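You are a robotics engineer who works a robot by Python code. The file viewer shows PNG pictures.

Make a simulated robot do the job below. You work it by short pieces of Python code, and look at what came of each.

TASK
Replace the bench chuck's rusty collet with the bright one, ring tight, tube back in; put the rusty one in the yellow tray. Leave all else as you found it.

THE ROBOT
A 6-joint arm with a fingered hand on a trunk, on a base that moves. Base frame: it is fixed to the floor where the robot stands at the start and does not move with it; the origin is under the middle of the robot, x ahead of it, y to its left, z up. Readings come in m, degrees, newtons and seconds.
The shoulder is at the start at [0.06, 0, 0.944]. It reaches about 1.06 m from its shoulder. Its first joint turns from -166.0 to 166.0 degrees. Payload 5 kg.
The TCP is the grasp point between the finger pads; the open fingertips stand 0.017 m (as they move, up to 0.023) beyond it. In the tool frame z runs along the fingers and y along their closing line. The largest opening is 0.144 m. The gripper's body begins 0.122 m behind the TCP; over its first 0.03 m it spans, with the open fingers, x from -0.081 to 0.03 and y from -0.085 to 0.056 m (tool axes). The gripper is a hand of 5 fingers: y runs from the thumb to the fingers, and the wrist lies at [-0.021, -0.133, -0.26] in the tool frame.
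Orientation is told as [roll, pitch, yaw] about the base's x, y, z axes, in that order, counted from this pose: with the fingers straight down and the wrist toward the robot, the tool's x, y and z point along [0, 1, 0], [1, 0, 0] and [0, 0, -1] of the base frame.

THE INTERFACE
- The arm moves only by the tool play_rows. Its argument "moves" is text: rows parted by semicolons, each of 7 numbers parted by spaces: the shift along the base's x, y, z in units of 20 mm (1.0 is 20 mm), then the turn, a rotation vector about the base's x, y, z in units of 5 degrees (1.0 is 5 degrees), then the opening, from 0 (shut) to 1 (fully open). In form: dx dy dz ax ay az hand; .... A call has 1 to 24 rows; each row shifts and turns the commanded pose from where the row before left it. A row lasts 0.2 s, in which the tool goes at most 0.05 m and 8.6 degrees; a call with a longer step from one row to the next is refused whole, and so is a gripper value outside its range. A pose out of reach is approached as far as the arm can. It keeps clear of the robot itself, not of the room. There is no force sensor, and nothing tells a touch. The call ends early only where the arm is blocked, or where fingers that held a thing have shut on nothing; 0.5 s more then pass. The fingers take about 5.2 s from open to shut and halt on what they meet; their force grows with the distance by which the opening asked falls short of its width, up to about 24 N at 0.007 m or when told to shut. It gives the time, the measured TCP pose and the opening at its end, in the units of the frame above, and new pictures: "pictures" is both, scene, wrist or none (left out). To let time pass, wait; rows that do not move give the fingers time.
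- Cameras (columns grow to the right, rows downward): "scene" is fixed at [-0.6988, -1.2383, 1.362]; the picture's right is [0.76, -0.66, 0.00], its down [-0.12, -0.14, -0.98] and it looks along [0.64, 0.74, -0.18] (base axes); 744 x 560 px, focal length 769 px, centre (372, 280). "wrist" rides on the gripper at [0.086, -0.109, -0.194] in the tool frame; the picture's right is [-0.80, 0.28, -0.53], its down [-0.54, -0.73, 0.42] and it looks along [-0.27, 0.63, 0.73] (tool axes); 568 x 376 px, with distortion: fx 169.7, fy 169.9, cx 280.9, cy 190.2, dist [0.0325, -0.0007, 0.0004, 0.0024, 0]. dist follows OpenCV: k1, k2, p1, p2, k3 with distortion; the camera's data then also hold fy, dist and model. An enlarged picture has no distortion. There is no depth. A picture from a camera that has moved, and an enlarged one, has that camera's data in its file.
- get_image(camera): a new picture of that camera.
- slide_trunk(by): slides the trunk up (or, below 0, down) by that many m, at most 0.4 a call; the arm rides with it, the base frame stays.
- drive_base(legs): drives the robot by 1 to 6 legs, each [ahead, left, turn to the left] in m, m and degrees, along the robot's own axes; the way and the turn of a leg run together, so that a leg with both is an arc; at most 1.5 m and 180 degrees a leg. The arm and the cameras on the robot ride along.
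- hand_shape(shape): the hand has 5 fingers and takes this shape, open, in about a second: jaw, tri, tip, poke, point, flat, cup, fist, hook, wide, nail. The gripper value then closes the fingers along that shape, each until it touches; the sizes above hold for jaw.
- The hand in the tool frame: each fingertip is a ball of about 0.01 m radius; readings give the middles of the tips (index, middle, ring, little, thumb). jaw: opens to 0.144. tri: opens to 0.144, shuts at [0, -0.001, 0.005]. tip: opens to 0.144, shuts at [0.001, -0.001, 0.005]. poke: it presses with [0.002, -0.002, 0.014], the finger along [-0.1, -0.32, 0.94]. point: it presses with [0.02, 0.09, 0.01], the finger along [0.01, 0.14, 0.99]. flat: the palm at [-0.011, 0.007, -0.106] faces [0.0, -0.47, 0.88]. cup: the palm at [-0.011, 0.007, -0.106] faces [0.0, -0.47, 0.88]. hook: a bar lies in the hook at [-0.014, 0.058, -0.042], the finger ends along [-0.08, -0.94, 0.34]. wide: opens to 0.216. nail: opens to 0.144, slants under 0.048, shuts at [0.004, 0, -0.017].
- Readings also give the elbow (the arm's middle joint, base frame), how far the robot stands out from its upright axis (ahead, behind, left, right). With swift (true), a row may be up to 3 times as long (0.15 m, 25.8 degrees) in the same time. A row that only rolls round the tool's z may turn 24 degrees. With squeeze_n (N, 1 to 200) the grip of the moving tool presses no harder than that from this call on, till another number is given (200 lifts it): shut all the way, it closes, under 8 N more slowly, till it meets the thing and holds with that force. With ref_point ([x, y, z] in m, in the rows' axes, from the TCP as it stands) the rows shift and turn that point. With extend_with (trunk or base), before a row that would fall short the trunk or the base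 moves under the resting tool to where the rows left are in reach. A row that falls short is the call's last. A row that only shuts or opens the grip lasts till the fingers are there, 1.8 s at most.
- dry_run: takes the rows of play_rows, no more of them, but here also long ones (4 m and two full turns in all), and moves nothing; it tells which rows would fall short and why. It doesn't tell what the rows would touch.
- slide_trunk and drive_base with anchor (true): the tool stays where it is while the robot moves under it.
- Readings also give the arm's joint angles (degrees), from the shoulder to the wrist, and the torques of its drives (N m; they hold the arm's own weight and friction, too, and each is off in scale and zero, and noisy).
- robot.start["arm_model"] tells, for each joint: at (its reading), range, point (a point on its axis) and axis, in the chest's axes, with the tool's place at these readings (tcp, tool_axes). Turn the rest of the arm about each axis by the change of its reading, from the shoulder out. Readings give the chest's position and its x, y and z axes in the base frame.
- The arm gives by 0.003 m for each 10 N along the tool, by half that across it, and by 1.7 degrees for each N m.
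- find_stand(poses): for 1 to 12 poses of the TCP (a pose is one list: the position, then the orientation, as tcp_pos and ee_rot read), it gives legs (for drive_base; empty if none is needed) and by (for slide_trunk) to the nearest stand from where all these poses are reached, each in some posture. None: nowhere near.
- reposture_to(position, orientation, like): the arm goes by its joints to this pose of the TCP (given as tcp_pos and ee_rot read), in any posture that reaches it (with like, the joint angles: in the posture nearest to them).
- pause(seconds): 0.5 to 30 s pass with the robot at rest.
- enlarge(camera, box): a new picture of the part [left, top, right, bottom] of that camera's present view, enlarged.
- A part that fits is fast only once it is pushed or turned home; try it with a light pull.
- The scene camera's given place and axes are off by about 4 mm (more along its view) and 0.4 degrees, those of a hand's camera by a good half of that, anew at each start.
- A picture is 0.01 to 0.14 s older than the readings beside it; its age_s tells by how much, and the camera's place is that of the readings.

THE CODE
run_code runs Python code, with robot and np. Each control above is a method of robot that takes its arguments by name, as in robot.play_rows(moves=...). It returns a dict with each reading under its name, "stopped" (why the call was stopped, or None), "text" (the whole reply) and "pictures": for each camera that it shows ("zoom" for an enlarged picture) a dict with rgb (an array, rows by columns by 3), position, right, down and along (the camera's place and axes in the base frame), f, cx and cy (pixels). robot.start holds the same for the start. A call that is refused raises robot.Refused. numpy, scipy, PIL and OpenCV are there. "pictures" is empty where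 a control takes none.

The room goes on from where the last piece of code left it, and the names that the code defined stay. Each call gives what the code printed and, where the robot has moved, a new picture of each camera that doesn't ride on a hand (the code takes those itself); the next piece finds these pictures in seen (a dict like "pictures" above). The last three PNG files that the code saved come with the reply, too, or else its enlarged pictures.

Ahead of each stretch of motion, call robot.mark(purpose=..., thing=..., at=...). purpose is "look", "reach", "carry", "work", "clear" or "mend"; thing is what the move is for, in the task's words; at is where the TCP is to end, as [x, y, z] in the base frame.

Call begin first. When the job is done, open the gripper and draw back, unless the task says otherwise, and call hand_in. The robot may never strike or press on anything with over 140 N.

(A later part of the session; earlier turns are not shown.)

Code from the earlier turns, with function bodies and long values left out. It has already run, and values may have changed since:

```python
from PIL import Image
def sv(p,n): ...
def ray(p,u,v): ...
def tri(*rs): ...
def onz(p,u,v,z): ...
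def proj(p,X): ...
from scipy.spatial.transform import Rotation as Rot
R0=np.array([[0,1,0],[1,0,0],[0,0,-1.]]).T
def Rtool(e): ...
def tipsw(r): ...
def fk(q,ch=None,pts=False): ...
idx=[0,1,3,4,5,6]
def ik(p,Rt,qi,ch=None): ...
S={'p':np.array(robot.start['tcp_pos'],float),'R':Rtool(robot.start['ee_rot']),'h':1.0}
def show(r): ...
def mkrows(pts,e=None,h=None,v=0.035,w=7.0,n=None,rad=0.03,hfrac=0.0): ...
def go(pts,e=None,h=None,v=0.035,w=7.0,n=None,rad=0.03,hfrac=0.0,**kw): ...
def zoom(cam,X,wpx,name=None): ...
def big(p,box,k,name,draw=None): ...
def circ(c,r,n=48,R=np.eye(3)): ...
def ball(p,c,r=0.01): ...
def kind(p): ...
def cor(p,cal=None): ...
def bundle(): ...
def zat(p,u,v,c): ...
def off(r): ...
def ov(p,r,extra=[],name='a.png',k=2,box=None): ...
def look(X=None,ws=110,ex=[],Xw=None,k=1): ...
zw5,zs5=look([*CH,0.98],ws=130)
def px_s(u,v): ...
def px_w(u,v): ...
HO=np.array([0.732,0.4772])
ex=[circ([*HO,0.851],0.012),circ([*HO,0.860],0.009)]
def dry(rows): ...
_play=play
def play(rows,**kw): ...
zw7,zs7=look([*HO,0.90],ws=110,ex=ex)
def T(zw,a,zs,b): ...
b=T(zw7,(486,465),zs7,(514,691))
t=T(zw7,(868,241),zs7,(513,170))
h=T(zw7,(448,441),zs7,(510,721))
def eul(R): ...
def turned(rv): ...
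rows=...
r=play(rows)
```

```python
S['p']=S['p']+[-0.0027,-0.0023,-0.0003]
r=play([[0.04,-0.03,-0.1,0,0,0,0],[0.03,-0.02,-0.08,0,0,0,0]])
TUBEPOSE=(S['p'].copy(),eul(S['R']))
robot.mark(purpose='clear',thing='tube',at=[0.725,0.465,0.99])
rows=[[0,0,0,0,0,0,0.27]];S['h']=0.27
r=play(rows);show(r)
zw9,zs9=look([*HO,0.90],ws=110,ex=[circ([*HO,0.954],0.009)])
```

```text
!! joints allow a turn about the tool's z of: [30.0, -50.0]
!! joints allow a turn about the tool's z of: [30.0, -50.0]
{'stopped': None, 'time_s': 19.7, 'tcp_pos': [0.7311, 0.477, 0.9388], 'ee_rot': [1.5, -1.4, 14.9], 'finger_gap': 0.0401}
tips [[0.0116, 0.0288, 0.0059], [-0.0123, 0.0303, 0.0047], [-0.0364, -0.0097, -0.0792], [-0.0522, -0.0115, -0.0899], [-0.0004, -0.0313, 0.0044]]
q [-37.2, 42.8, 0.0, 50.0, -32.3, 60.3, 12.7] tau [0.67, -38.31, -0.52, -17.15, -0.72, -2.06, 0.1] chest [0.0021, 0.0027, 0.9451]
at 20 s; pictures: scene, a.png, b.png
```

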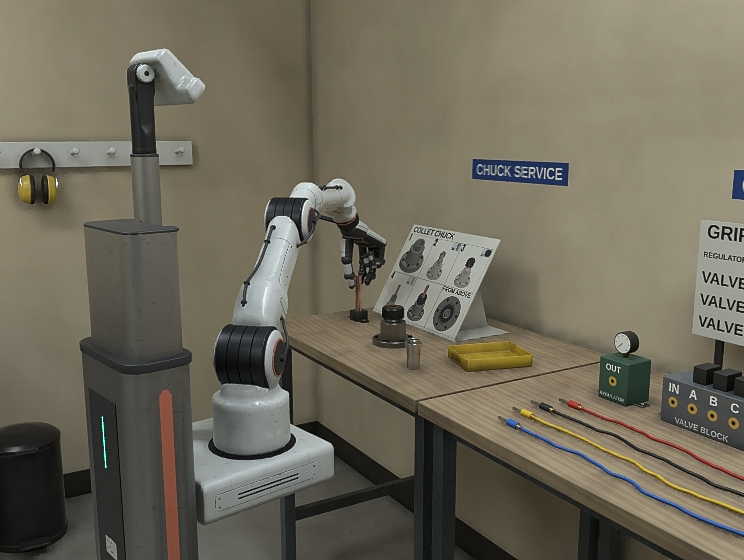

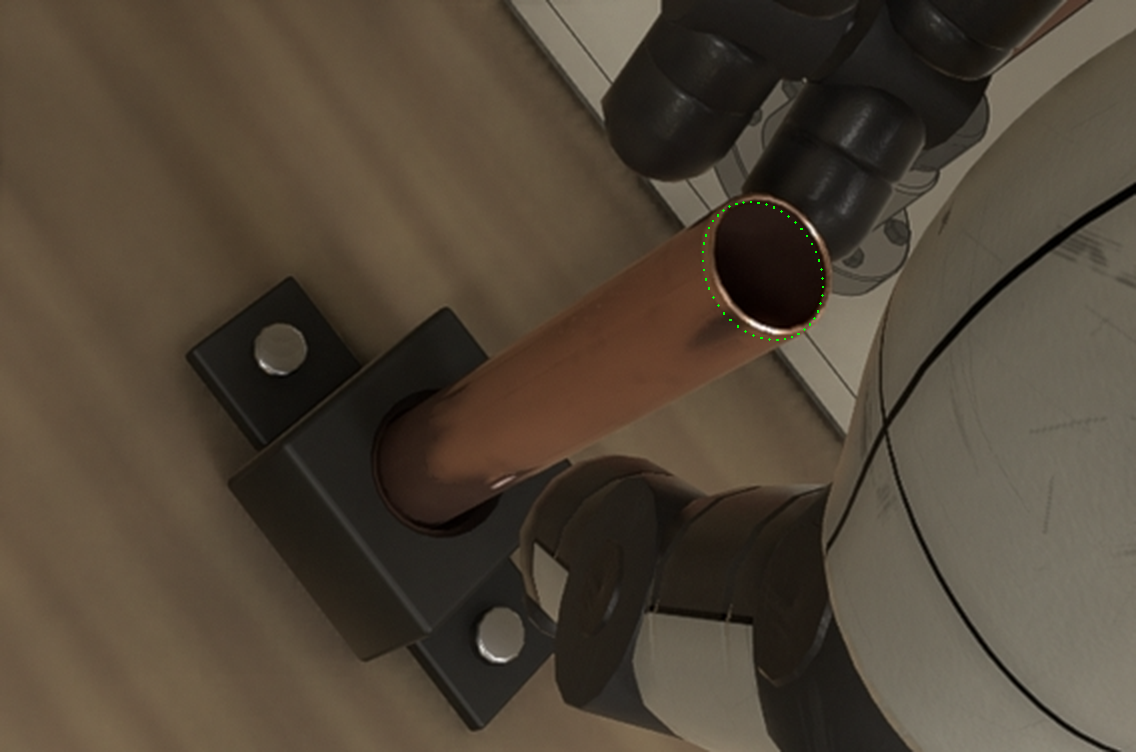

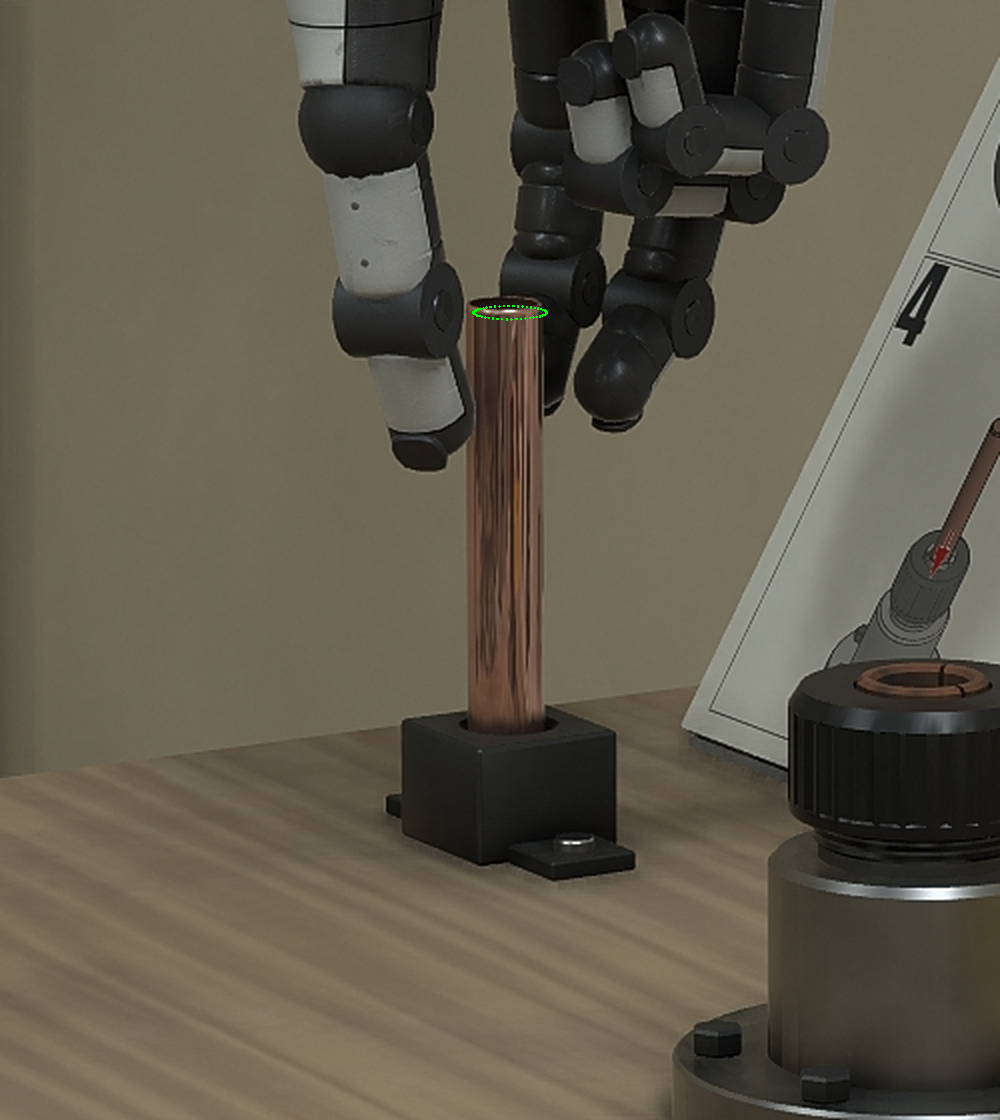

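```python
def mk2(pts,e,h,n,r0=0.0,r1=1.0,p1=1.0,rad=0.03,h0=0.0,p0=0.0):
    """like mkrows, with the turn between time fractions r0..r1 and the shift between p0..p1"""
    a0=int(round(n*p0));a1=int(round(n*p1))
    A=mkrows(pts,None,h,n=a1-a0,rad=rad);b0=int(round(n*r0));b1=int(round(n*r1));B=mkrows([S['p']],e,h,n=b1-b0)
    rows=np.zeros((n,7));rows[a0:a1,:3]=np.array(A)[:,:3];rows[b0:b1,3:6]=np.array(B)[:,3:6];rows[:,6]=S['h'] if h is None else h;rows[:int(round(n*h0)),6]=S['h']
    print('max step',np.linalg.norm(rows[:,:3],axis=1).max()*0.02,np.linalg.norm(rows[:,3:6],axis=1).max()*5)
    return rows.tolist()
CH=np.array([0.635,0.2196])
robot.mark(purpose='reach',thing='ring',at=[0.635,0.2196,0.908])
rows=mk2([[0.729,0.475,1.0],[0.66,0.30,0.99],[*CH,0.965],[*CH,0.935]],[0,0,-90],0.6,20,r0=0.25,p1=0.9,rad=0.025)
r=play(rows);show(r);off(r);r10=r
ex=[circ([*CH,0.92],0.0135),circ([*CH,0.913],0.029)]
zw10,zs10=look([*CH,0.91],ws=110,ex=ex)
```

```text
max step 0.02201745420216212 8.077613911039004
!! joints allow a turn about the tool's z of: [20.0, -220.0]
{'stopped': None, 'time_s': 24.1, 'tcp_pos': [0.6352, 0.22, 0.9346], 'ee_rot': [0.4, -0.4, -90.3], 'finger_gap': 0.0869}
tips [[0.0114, 0.0534, 0.0061], [-0.0131, 0.0529, 0.0055], [-0.0366, -0.0102, -0.0786], [-0.052, -0.0127, -0.0878], [-0.0015, -0.0557, 0.0048]]
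q [-32.7, 36.7, 0.0, 59.9, -78.6, 129.8, 74.2] tau [1.07, -32.68, -0.59, -14.06, -2.01, -0.64, 0.07] chest [0.0021, 0.0025, 0.9451]
cmd [0.635  0.2196 0.935 ] meas-cmd [ 0.0002  0.0004 -0.0004]
at 24 s; pictures: scene, a.png, b.png
```

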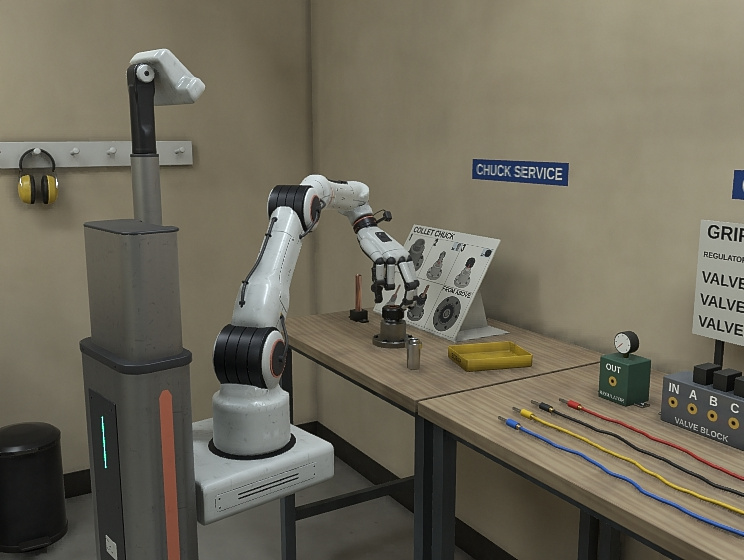

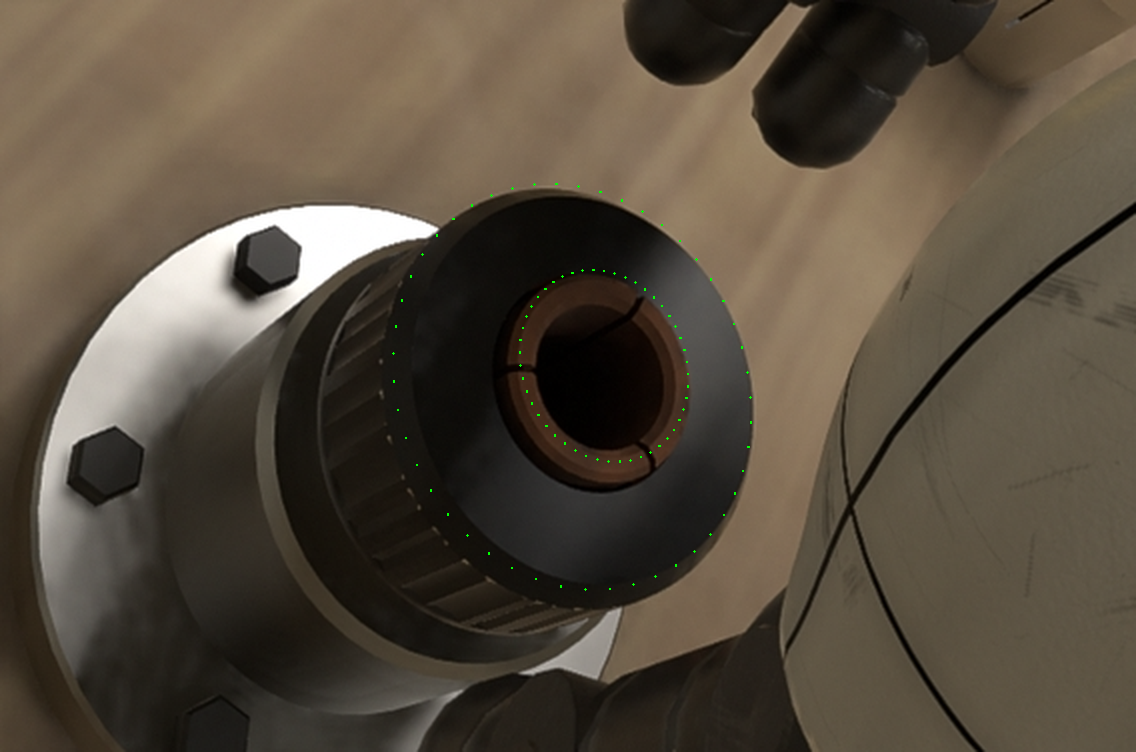

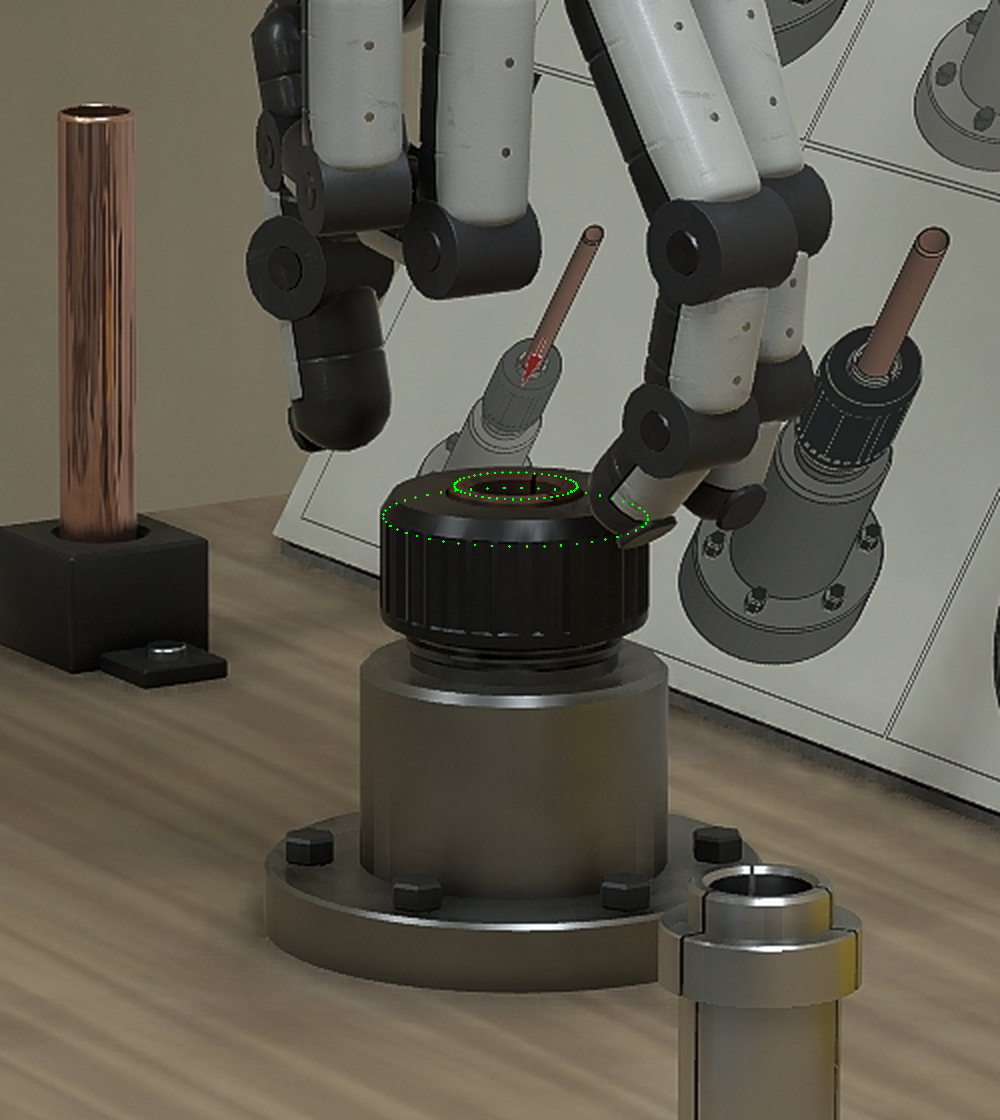

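```python
print(onz(cor(zw10),*px_w(600,378),0.92))
S['R']=Rtool([0.3,-0.25,-90.15])
CH=np.array([0.6354,0.2202]);XC=[0.635,0.2196,0.91]
r=go([[*CH,0.908]],e=[0,0,-90],h=0.48,v=0.012)
r=play([[0,0,0,0,0,0,0]],squeeze_n=200);show(r);off(r);r11=r
zw11,zs11=look(XC,ws=110,ex=[])
```

```text
[0.6352 0.222  0.92  ]
!! joints allow a turn about the tool's z of: [20.0, -220.0]
{'stopped': None, 'time_s': 25.6, 'tcp_pos': [0.6349, 0.2209, 0.9076], 'ee_rot': [0.0, 0.3, -90.0], 'finger_gap': 0.0692}
tips [[0.0122, 0.0446, 0.0049], [-0.0122, 0.0452, 0.0054], [-0.0366, -0.0102, -0.0786], [-0.0519, -0.0122, -0.0871], [-0.0002, -0.0456, 0.0043]]
q [-32.4, 37.0, 0.0, 63.1, -74.3, 124.4, 79.0] tau [0.61, -33.08, -0.51, -13.84, -1.86, -0.44, 0.01] chest [0.002, 0.0024, 0.9451]
!! joints allow a turn about the tool's z of: [20.0, -220.0]
{'stopped': None, 'time_s': 27.3, 'tcp_pos': [0.637, 0.2211, 0.9076], 'ee_rot': [0.0, 0.3, -90.0], 'finger_gap': 0.0497}
tips [[0.012, 0.0353, 0.0047], [-0.0133, 0.0339, 0.0053], [-0.0344, -0.0103, -0.087], [-0.0514, -0.0105, -0.0941], [0.0004, -0.0354, 0.0041]]
q [-32.5, 37.1, 0.0, 63.0, -74.4, 124.5, 78.9] tau [2.15, -33.61, -0.54, -13.68, -2.31, -0.44, 0.07] chest [0.0021, 0.0025, 0.9451]
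cmd [0.6354 0.2202 0.908 ] meas-cmd [ 0.0016  0.0009 -0.0004]
at 27 s; pictures: scene, a.png, b.png
```

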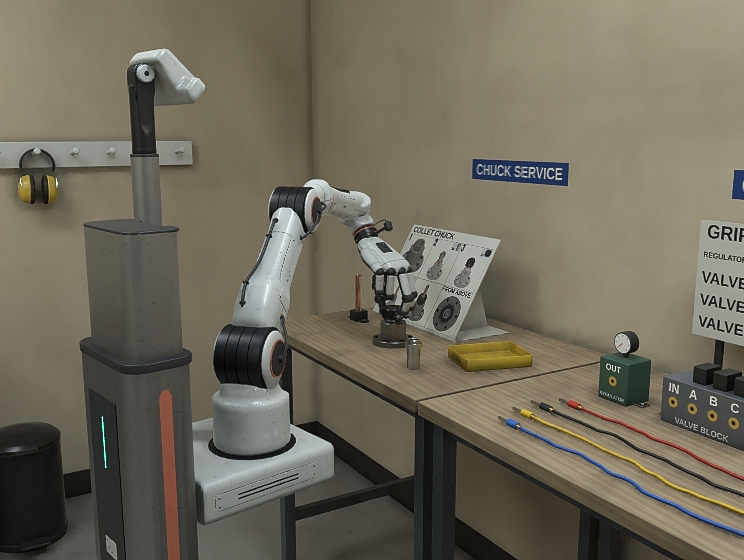

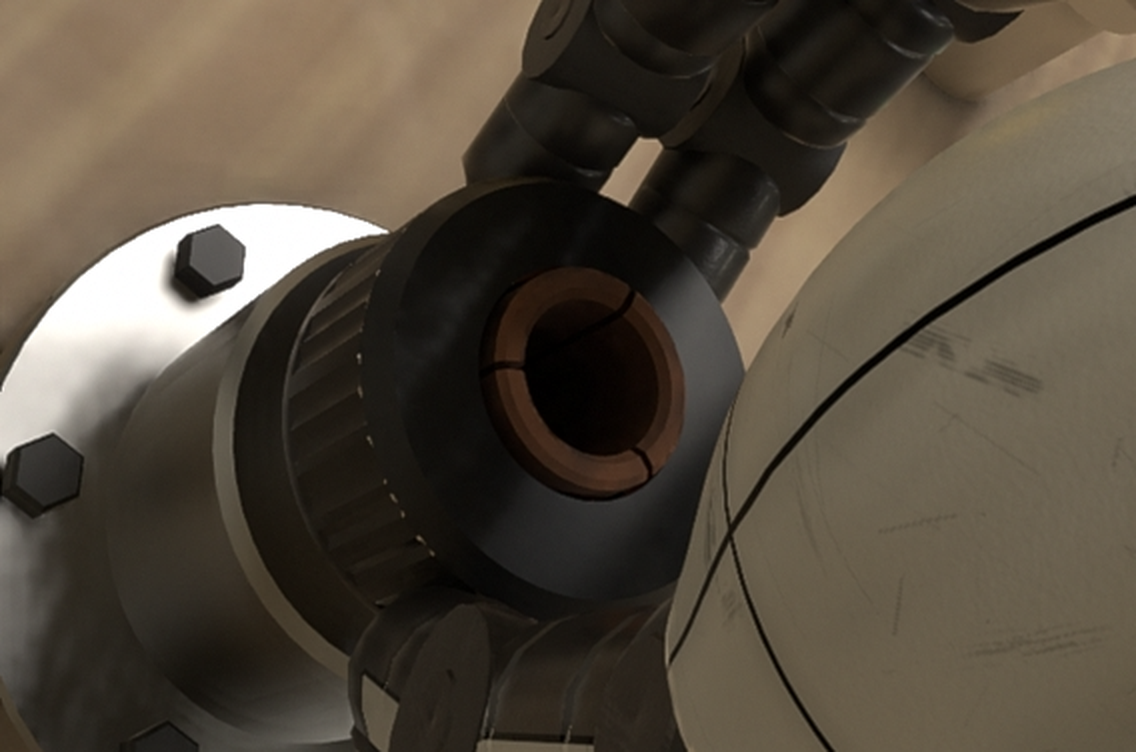

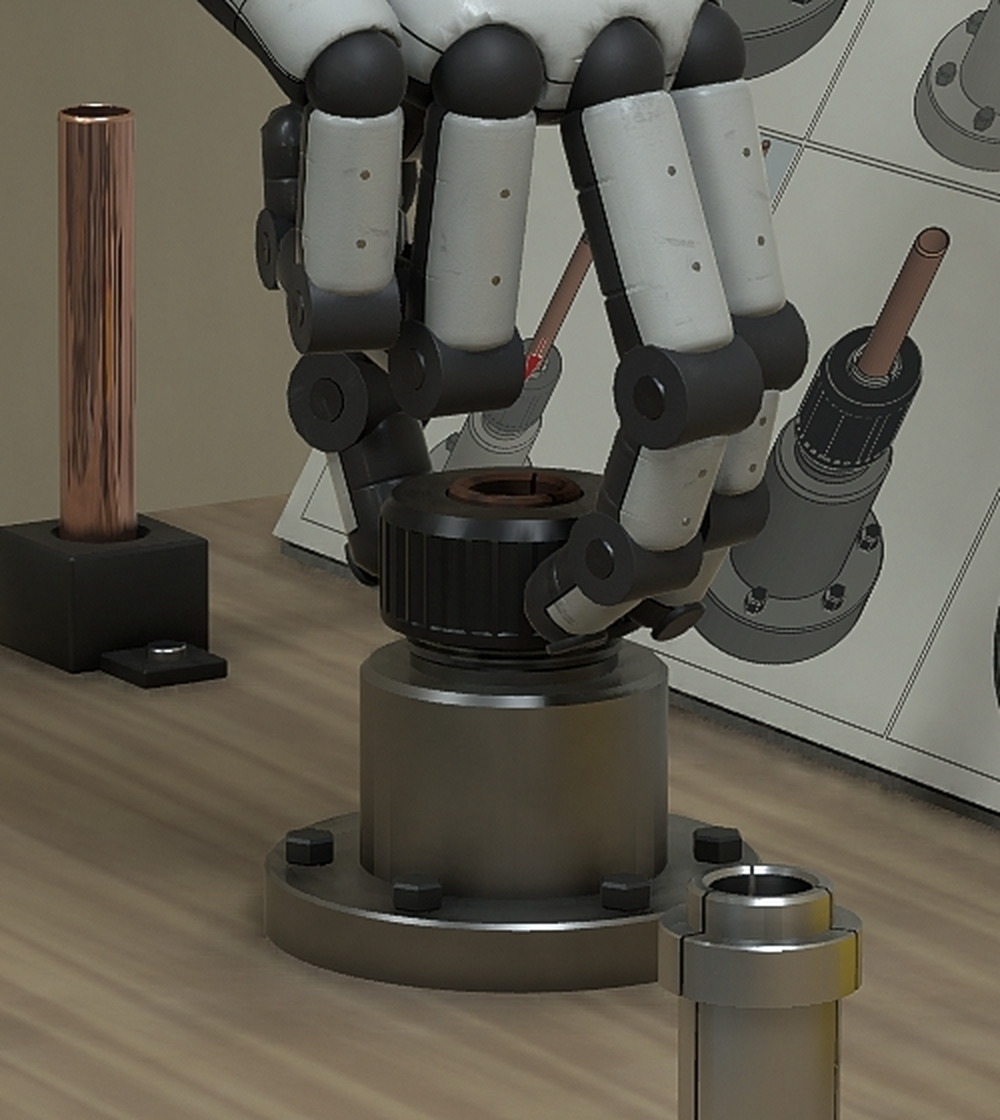

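```python
robot.mark(purpose='work',thing='ring',at=[0.6354,0.2206,0.910])
r=go([[0.6354,0.2206,0.9087]],e=[0,0,0],w=8);off(r);r12=r
zw12,zs12=look(XC,ws=110,ex=[])
def ringcmp(L,name='c.png',box=[300,200,460,350]):
    ims=[np.array(big(z,box,3,None)).astype(float) for z in L]
    im=np.concatenate(ims,1);im=255*(im/255)**0.6
    Image.fromarray(im.astype(np.uint8)).save(name)
ringcmp([zs10,zs12])
```

```text
!! joints allow a turn about the tool's z of: [110.0, -130.0]
{'stopped': None, 'time_s': 30.7, 'tcp_pos': [0.6356, 0.2195, 0.9076], 'ee_rot': [-0.4, -0.1, 0.2], 'finger_gap': 0.0491}
tips [[0.0118, 0.0356, 0.0067], [-0.0128, 0.0347, 0.0058], [-0.0348, -0.0061, -0.0931], [-0.0522, -0.0079, -0.0993], [0.0004, -0.0354, 0.0041]]
q [-24.2, 8.1, 0.0, 104.2, -36.2, 41.4, 29.9] tau [-1.47, -26.36, -0.46, -17.57, -0.24, -1.86, 0.22] chest [0.0009, 0.0003, 0.9433]
cmd [0.6354 0.2206 0.9087] meas-cmd [ 0.0002 -0.0011 -0.0011]
at 31 s; pictures: scene, a.png, b.png, c.png
```

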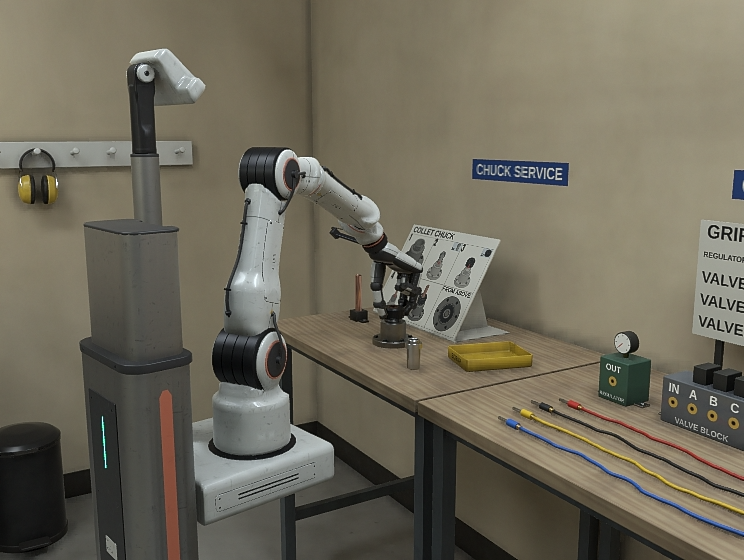

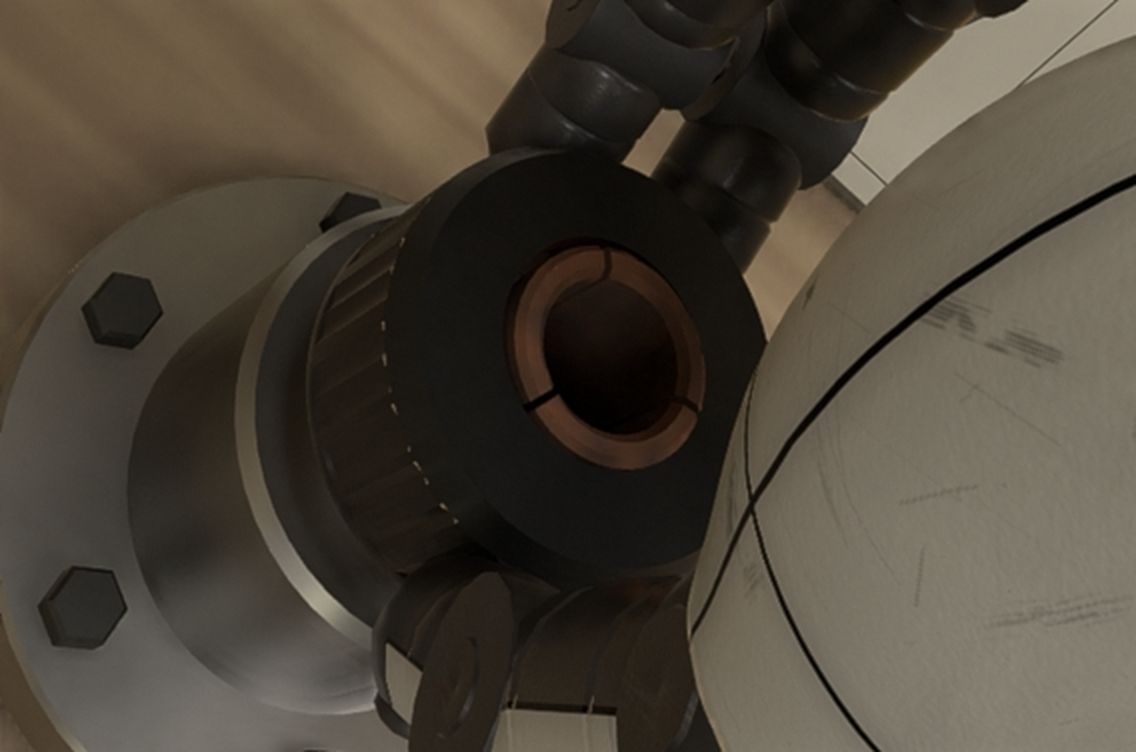

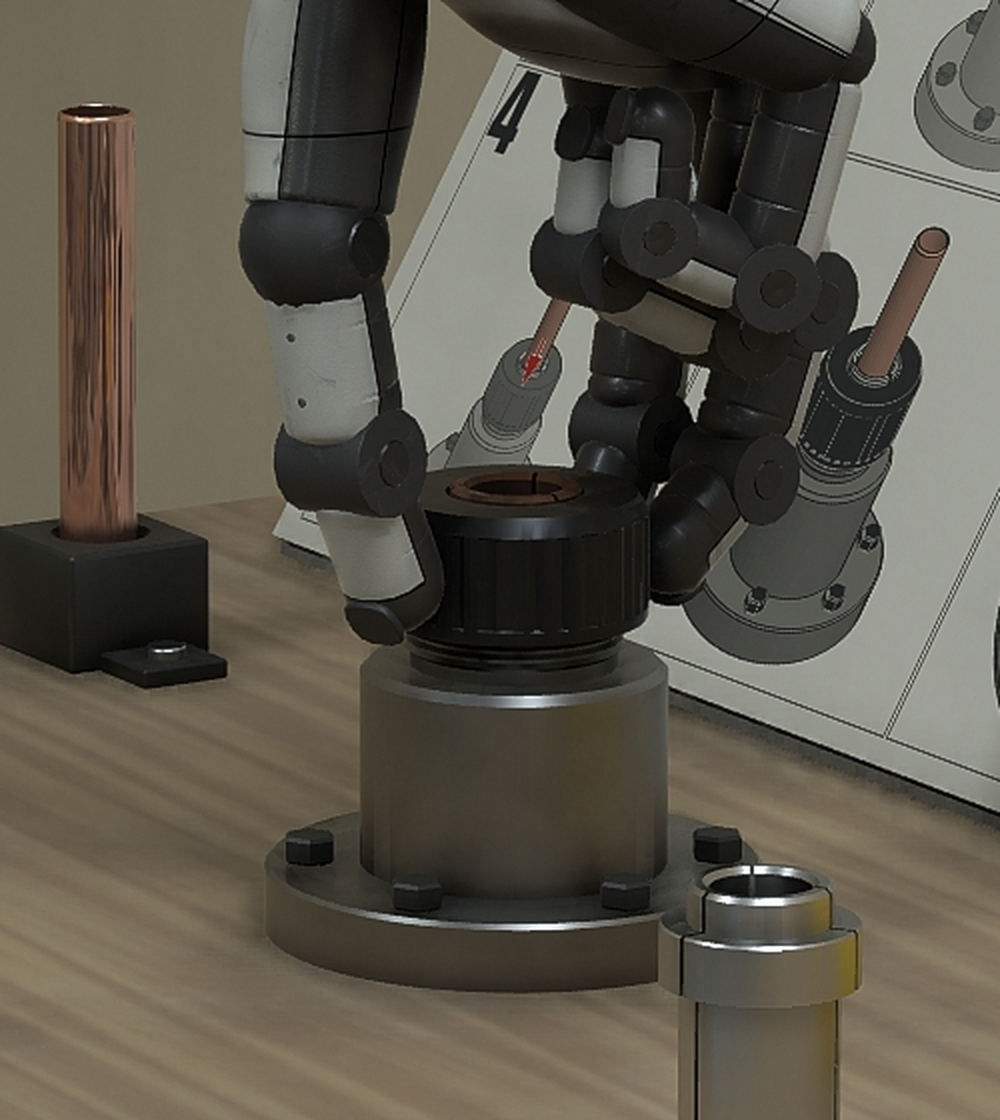

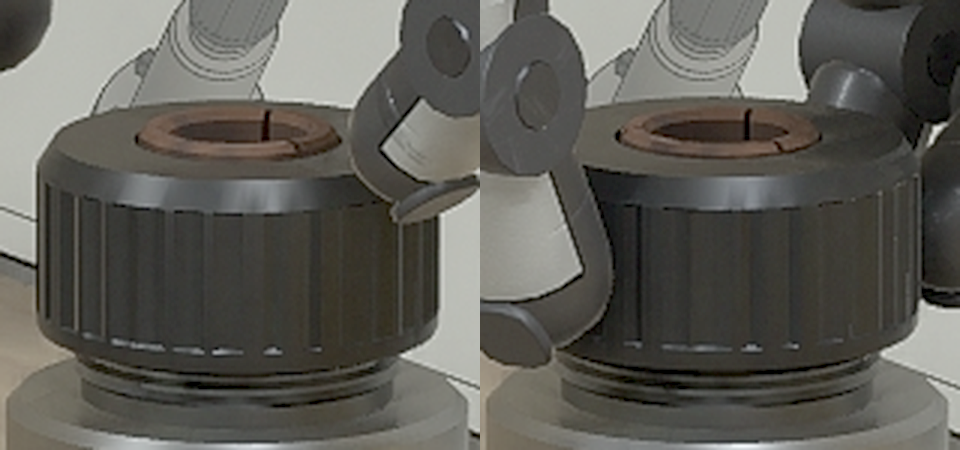

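```python
from scipy.ndimage import gaussian_filter1d
def ringh(z,cols=(368,392)):
    g=z['rgb'][:,cols[0]:cols[1]].astype(float).mean((1,2))
    d=gaussian_filter1d(g,0.8,order=1)
    lo=225;i=lo+20+np.argmin(d[lo+20:280])
    sub=lambda i:i+0.5*(d[i-1]-d[i+1])/(d[i-1]-2*d[i]+d[i+1])
    g2=z['rgb'][:,392:402].astype(float).mean((1,2));a=sub(i)
    d=gaussian_filter1d(g2,0.8,order=1);j=200+np.argmin(d[200:245])
    return round(a,2),round(sub(j),2)
print(ringh(zs10),ringh(zs11),ringh(zs12))
r=go([[0.6354,0.2204,0.9105]],e=[0,0,115],w=8);off(r);r13=r
zw13,zs13=look(XC,ws=110,ex=[]);print(ringh(zs13))
ringcmp([zs10,zs13])
```

```text
(np.float64(270.32), np.float64(233.56)) (np.float64(270.33), np.float64(233.6)) (np.float64(269.3), np.float64(232.44))
!! joints allow a turn about the tool's z of: [90.0, -20.0]
{'stopped': None, 'time_s': 34.5, 'tcp_pos': [0.6381, 0.2213, 0.9095], 'ee_rot': [-0.3, 0.2, 115.3], 'finger_gap': 0.0476}
tips [[0.0118, 0.0344, 0.006], [-0.0124, 0.0346, 0.0055], [-0.0348, -0.0061, -0.0931], [-0.0522, -0.0079, -0.0993], [-0.0007, -0.0371, 0.0041]]
q [-9.5, 37.7, 0.0, 61.7, -0.9, 111.4, -144.8] tau [-0.66, -34.3, -0.51, -13.54, 2.47, 3.66, 0.54] chest [0.0033, 0.0012, 0.9452]
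cmd [0.6354 0.2204 0.9105] meas-cmd [ 0.0027  0.0009 -0.001 ]
(np.float64(267.7), np.float64(230.96))
at 35 s; pictures: scene, a.png, b.png, c.png
```

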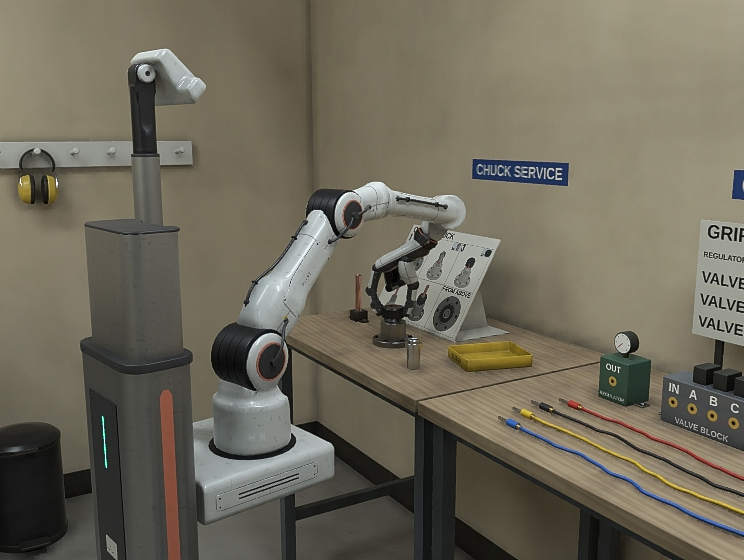

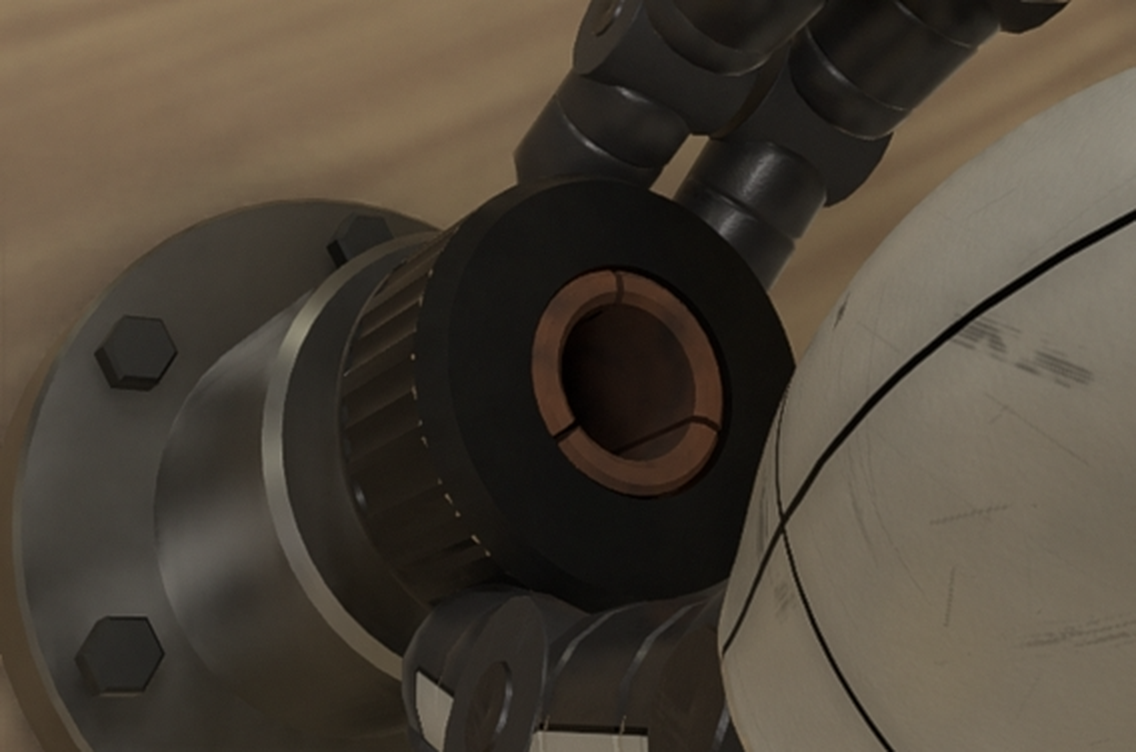

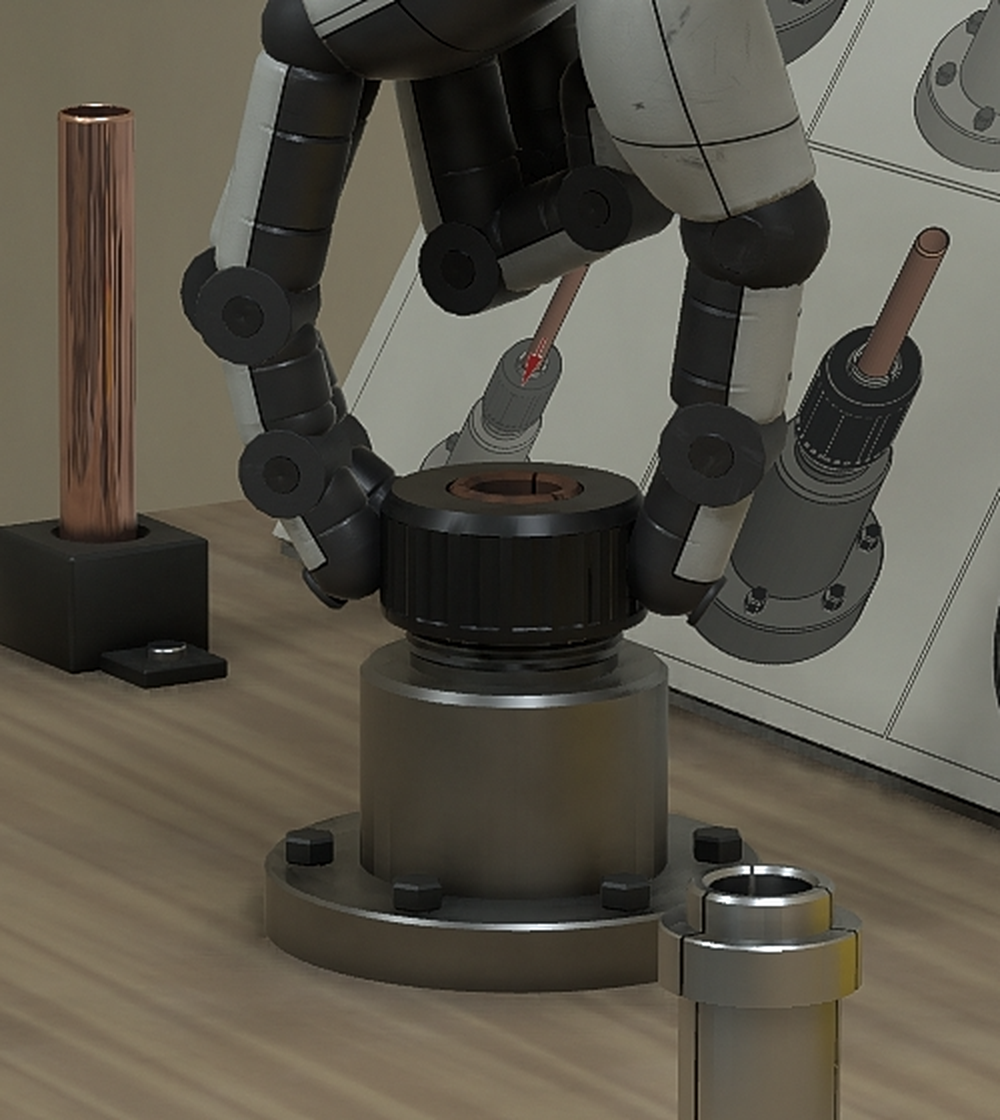

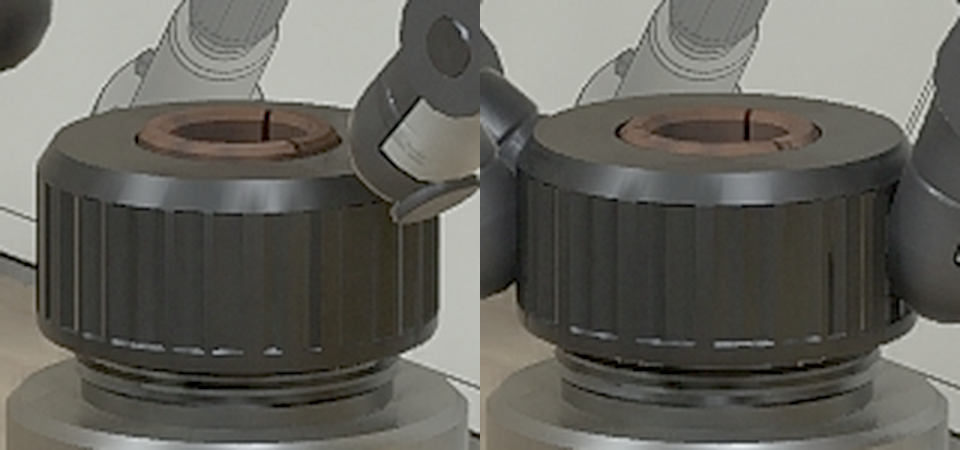

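```python
def jac(q):
    p,Rt=fk(q);J=[]
    for i in idx:
        q2=np.array(q,float);q2[i]+=0.01;p2,R2=fk(q2);J.append(np.r_[p2-p,Rot.from_matrix(R2@Rt.T).as_rotvec()]/np.radians(0.01))
    return np.array(J)
def wrench(ra,rb):
    d=(np.array(ra['joint torques'])-np.array(rb['joint torques']))[idx];J=jac(ra['joint angles'])
    W=1/np.array([0.6,0.8,0.6,0.12,0.12,0.06])
    A=np.vstack([J*W[:,None],np.diag([1/50,1/50,1/50,1/0.3,1/0.3,1/1.])])
    return np.linalg.lstsq(A,np.r_[d*W,np.zeros(6)],rcond=None)[0].round(2)
r=play([[0,0,0,0,0,0,0.5]]);show(r);off(r);r14=r
print('force by hand',wrench(r13,r14))
zw14,zs14=look(XC,ws=110,ex=[circ([*CH,0.92],0.0095)]);print(ringh(zs14))
```

```text
!! joints allow a turn about the tool's z of: [90.0, -20.0]
{'stopped': None, 'time_s': 36.2, 'tcp_pos': [0.6357, 0.219, 0.9104], 'ee_rot': [0.2, 0.2, 115.1], 'finger_gap': 0.0725}
tips [[0.0116, 0.0465, 0.0064], [-0.0118, 0.0463, 0.0057], [-0.036, -0.0102, -0.0793], [-0.0504, -0.0123, -0.0887], [0.0001, -0.0475, 0.0038]]
q [-9.5, 37.8, 0.0, 61.6, -1.2, 111.9, -144.5] tau [0.72, -33.75, -0.52, -14.37, 2.43, 1.68, 0.07] chest [0.0018, 0.0007, 0.944]
cmd [0.6354 0.2204 0.9105] meas-cmd [ 0.0003 -0.0014 -0.0001]
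force by hand [-7.68 -1.01  2.43 -0.15  0.06  0.06]
(np.float64(267.69), np.float64(230.96))
at 36 s; pictures: scene, a.png, b.png
```

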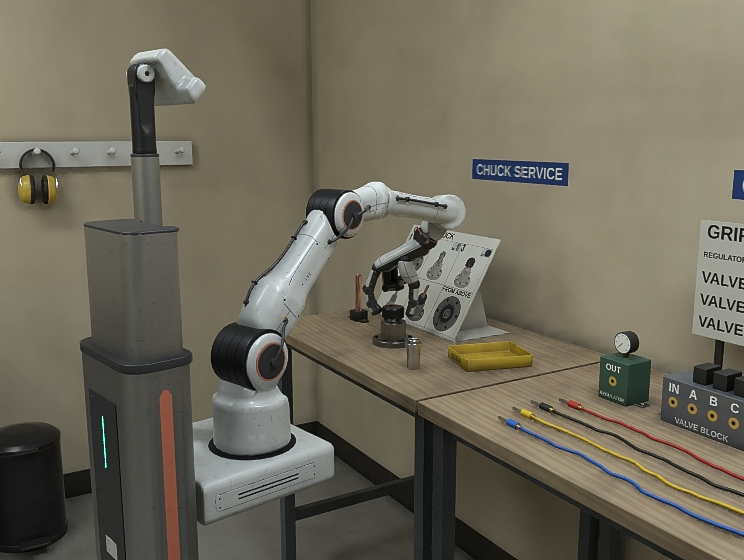

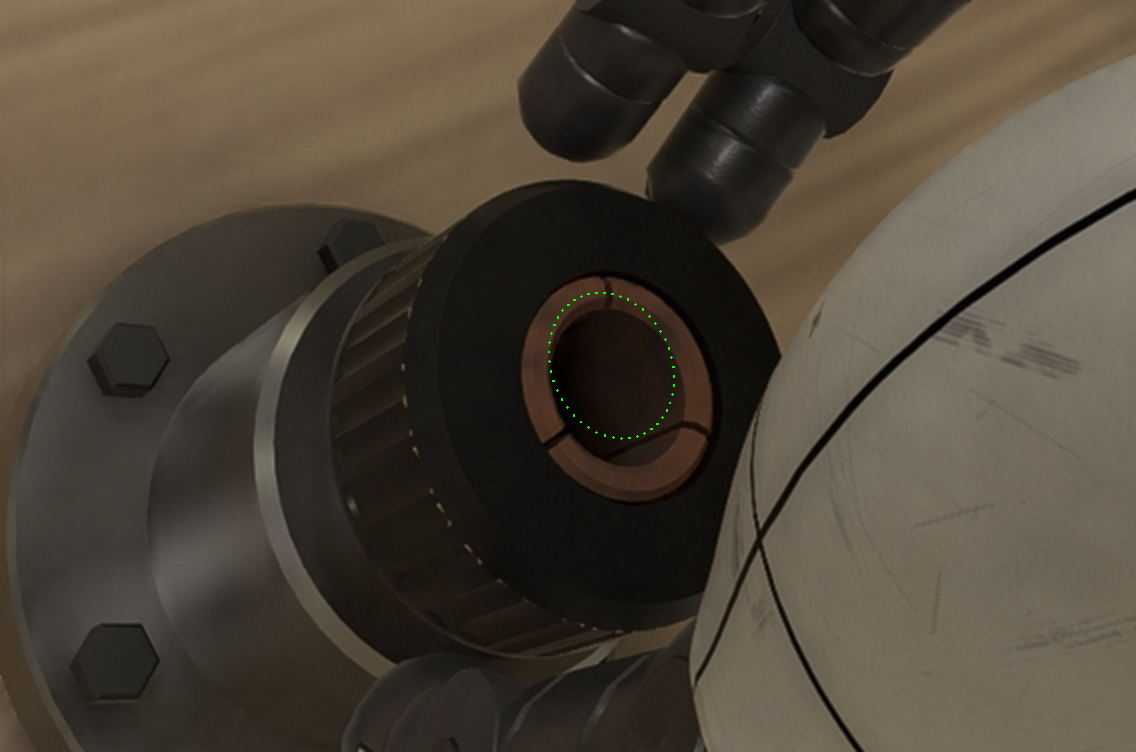

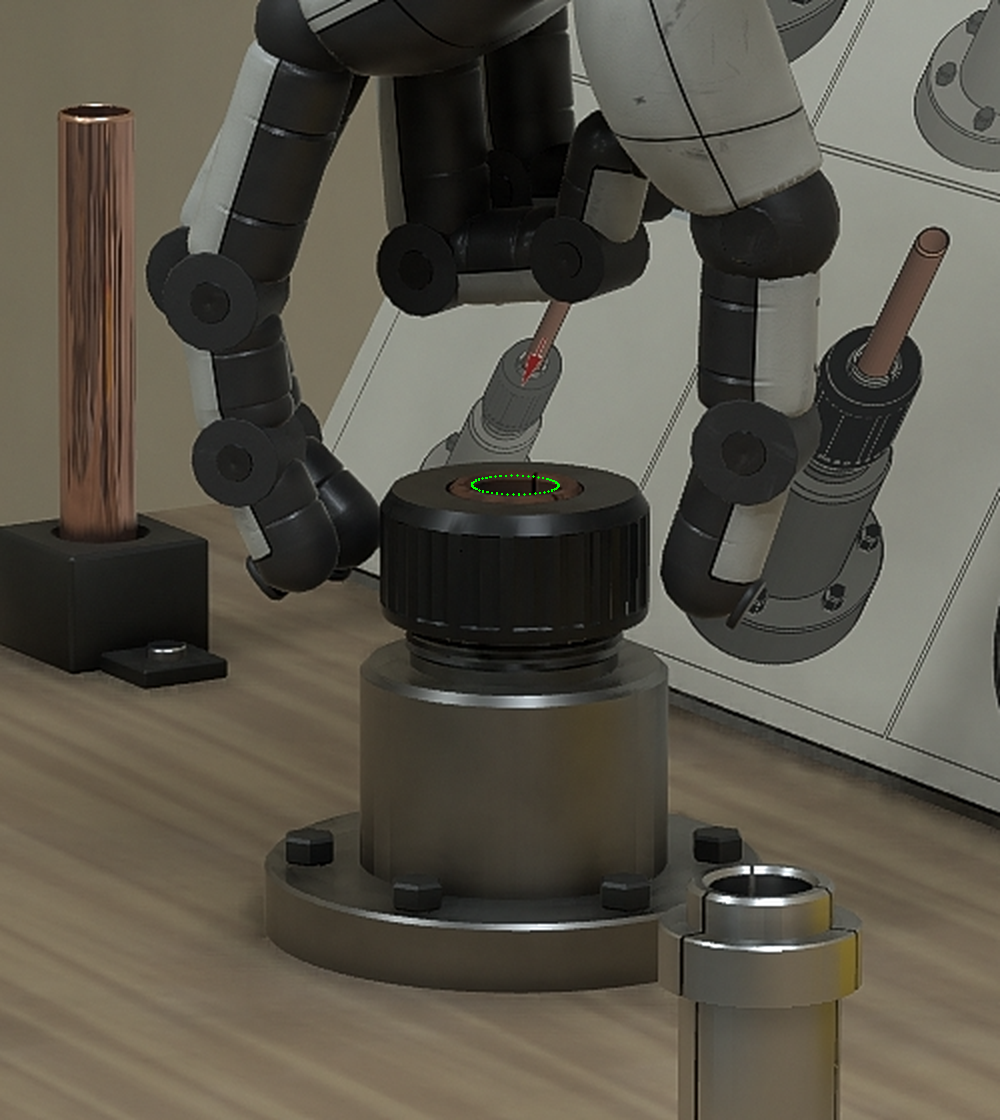

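```python
print(onz(cor(zw14),*px_w(617,385),0.92))
CH=np.array([0.6364,0.2205])
def yaw(): return eul(S['R'])[2]
def roll_rows(to,step,h,dp=np.zeros(3)):
    a=to-yaw();n=int(np.ceil(abs(a)/step))+2
    w=np.minimum(1,np.minimum(np.arange(1,n+1),np.arange(n,0,-1))/3.0);w=w/w.sum()
    rows=np.zeros((n,7));rows[:,5]=a*w/5;rows[:,6]=h
    ok=np.abs(a*w)<=8.5
    rows[ok,:3]=np.array(dp)/0.02/ok.sum()
    return rows.tolist()
def playall(rows,**kw):
    k=int(np.ceil(len(rows)/24));m=int(np.ceil(len(rows)/k))
    for i in range(0,len(rows),m):
        r=play(rows[i:i+m],**kw)
        if r['stopped']: break
    return r
robot.mark(purpose='work',thing='ring',at=[*CH,0.913])
r=play(roll_rows(-95,15,0.5,np.array([*CH,0.9092])-S['p']));show(r);off(r);rfree_m=r
r=play([[0,0,0,0,0,0,0]],squeeze_n=18);print(wrench(r,rfree_m))
rows=roll_rows(115,11,0,[0,0,0.0012]);rows[-1][2]+=0.06;rows[-2][2]+=0.05
r=play(rows);show(r);off(r);r15=r;print(wrench(r15,r14))
zw15,zs15=look(XC,ws=110,ex=[]);print(ringh(zs15))
```

```text
[0.6377 0.2188 0.92  ]
!! joints allow a turn about the tool's z of: [20.0, -110.0]
{'stopped': None, 'time_s': 40.2, 'tcp_pos': [0.6373, 0.2205, 0.9079], 'ee_rot': [0.1, -0.1, -95.1], 'finger_gap': 0.0726}
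tips [[0.0116, 0.0465, 0.0064], [-0.0131, 0.0461, 0.0059], [-0.0352, -0.0099, -0.0786], [-0.0518, -0.0111, -0.0876], [0.0001, -0.0475, 0.0038]]
q [-32.1, 39.8, 0.0, 58.7, -77.2, 130.8, 78.3] tau [0.76, -33.56, -0.67, -13.68, -1.87, -0.43, 0.05] chest [0.0004, 0.0015, 0.9441]
cmd [0.6364 0.2205 0.9092] meas-cmd [ 0.0009  0.     -0.0013]
!! joints allow a turn about the tool's z of: [20.0, -110.0]
[ 1.37  0.8   0.38  0.13  0.02 -0.05]
!! joints allow a turn about the tool's z of: [230.0, -20.0]
{'stopped': None, 'time_s': 46.9, 'tcp_pos': [0.6372, 0.2206, 0.9081], 'ee_rot': [-0.1, 0.4, 115.0], 'finger_gap': 0.0502}
tips [[0.0127, 0.034, 0.0062], [-0.0119, 0.0351, 0.0056], [-0.0363, -0.0063, -0.0934], [-0.052, -0.008, -0.1002], [0.0011, -0.0386, 0.0036]]
q [-9.5, 37.7, 0.0, 61.7, -1.0, 111.4, -144.3] tau [0.39, -39.1, -0.36, -16.74, 3.44, 2.63, 0.18] chest [0.0008, 0.001, 0.9441]
cmd [0.6364 0.2205 0.9126] meas-cmd [ 0.0008  0.0001 -0.0045]
[-0.71  0.22  7.99 -0.02 -0.07 -0.01]
(np.float64(265.22), np.float64(228.42))
at 47 s; pictures: scene, a.png, b.png
```

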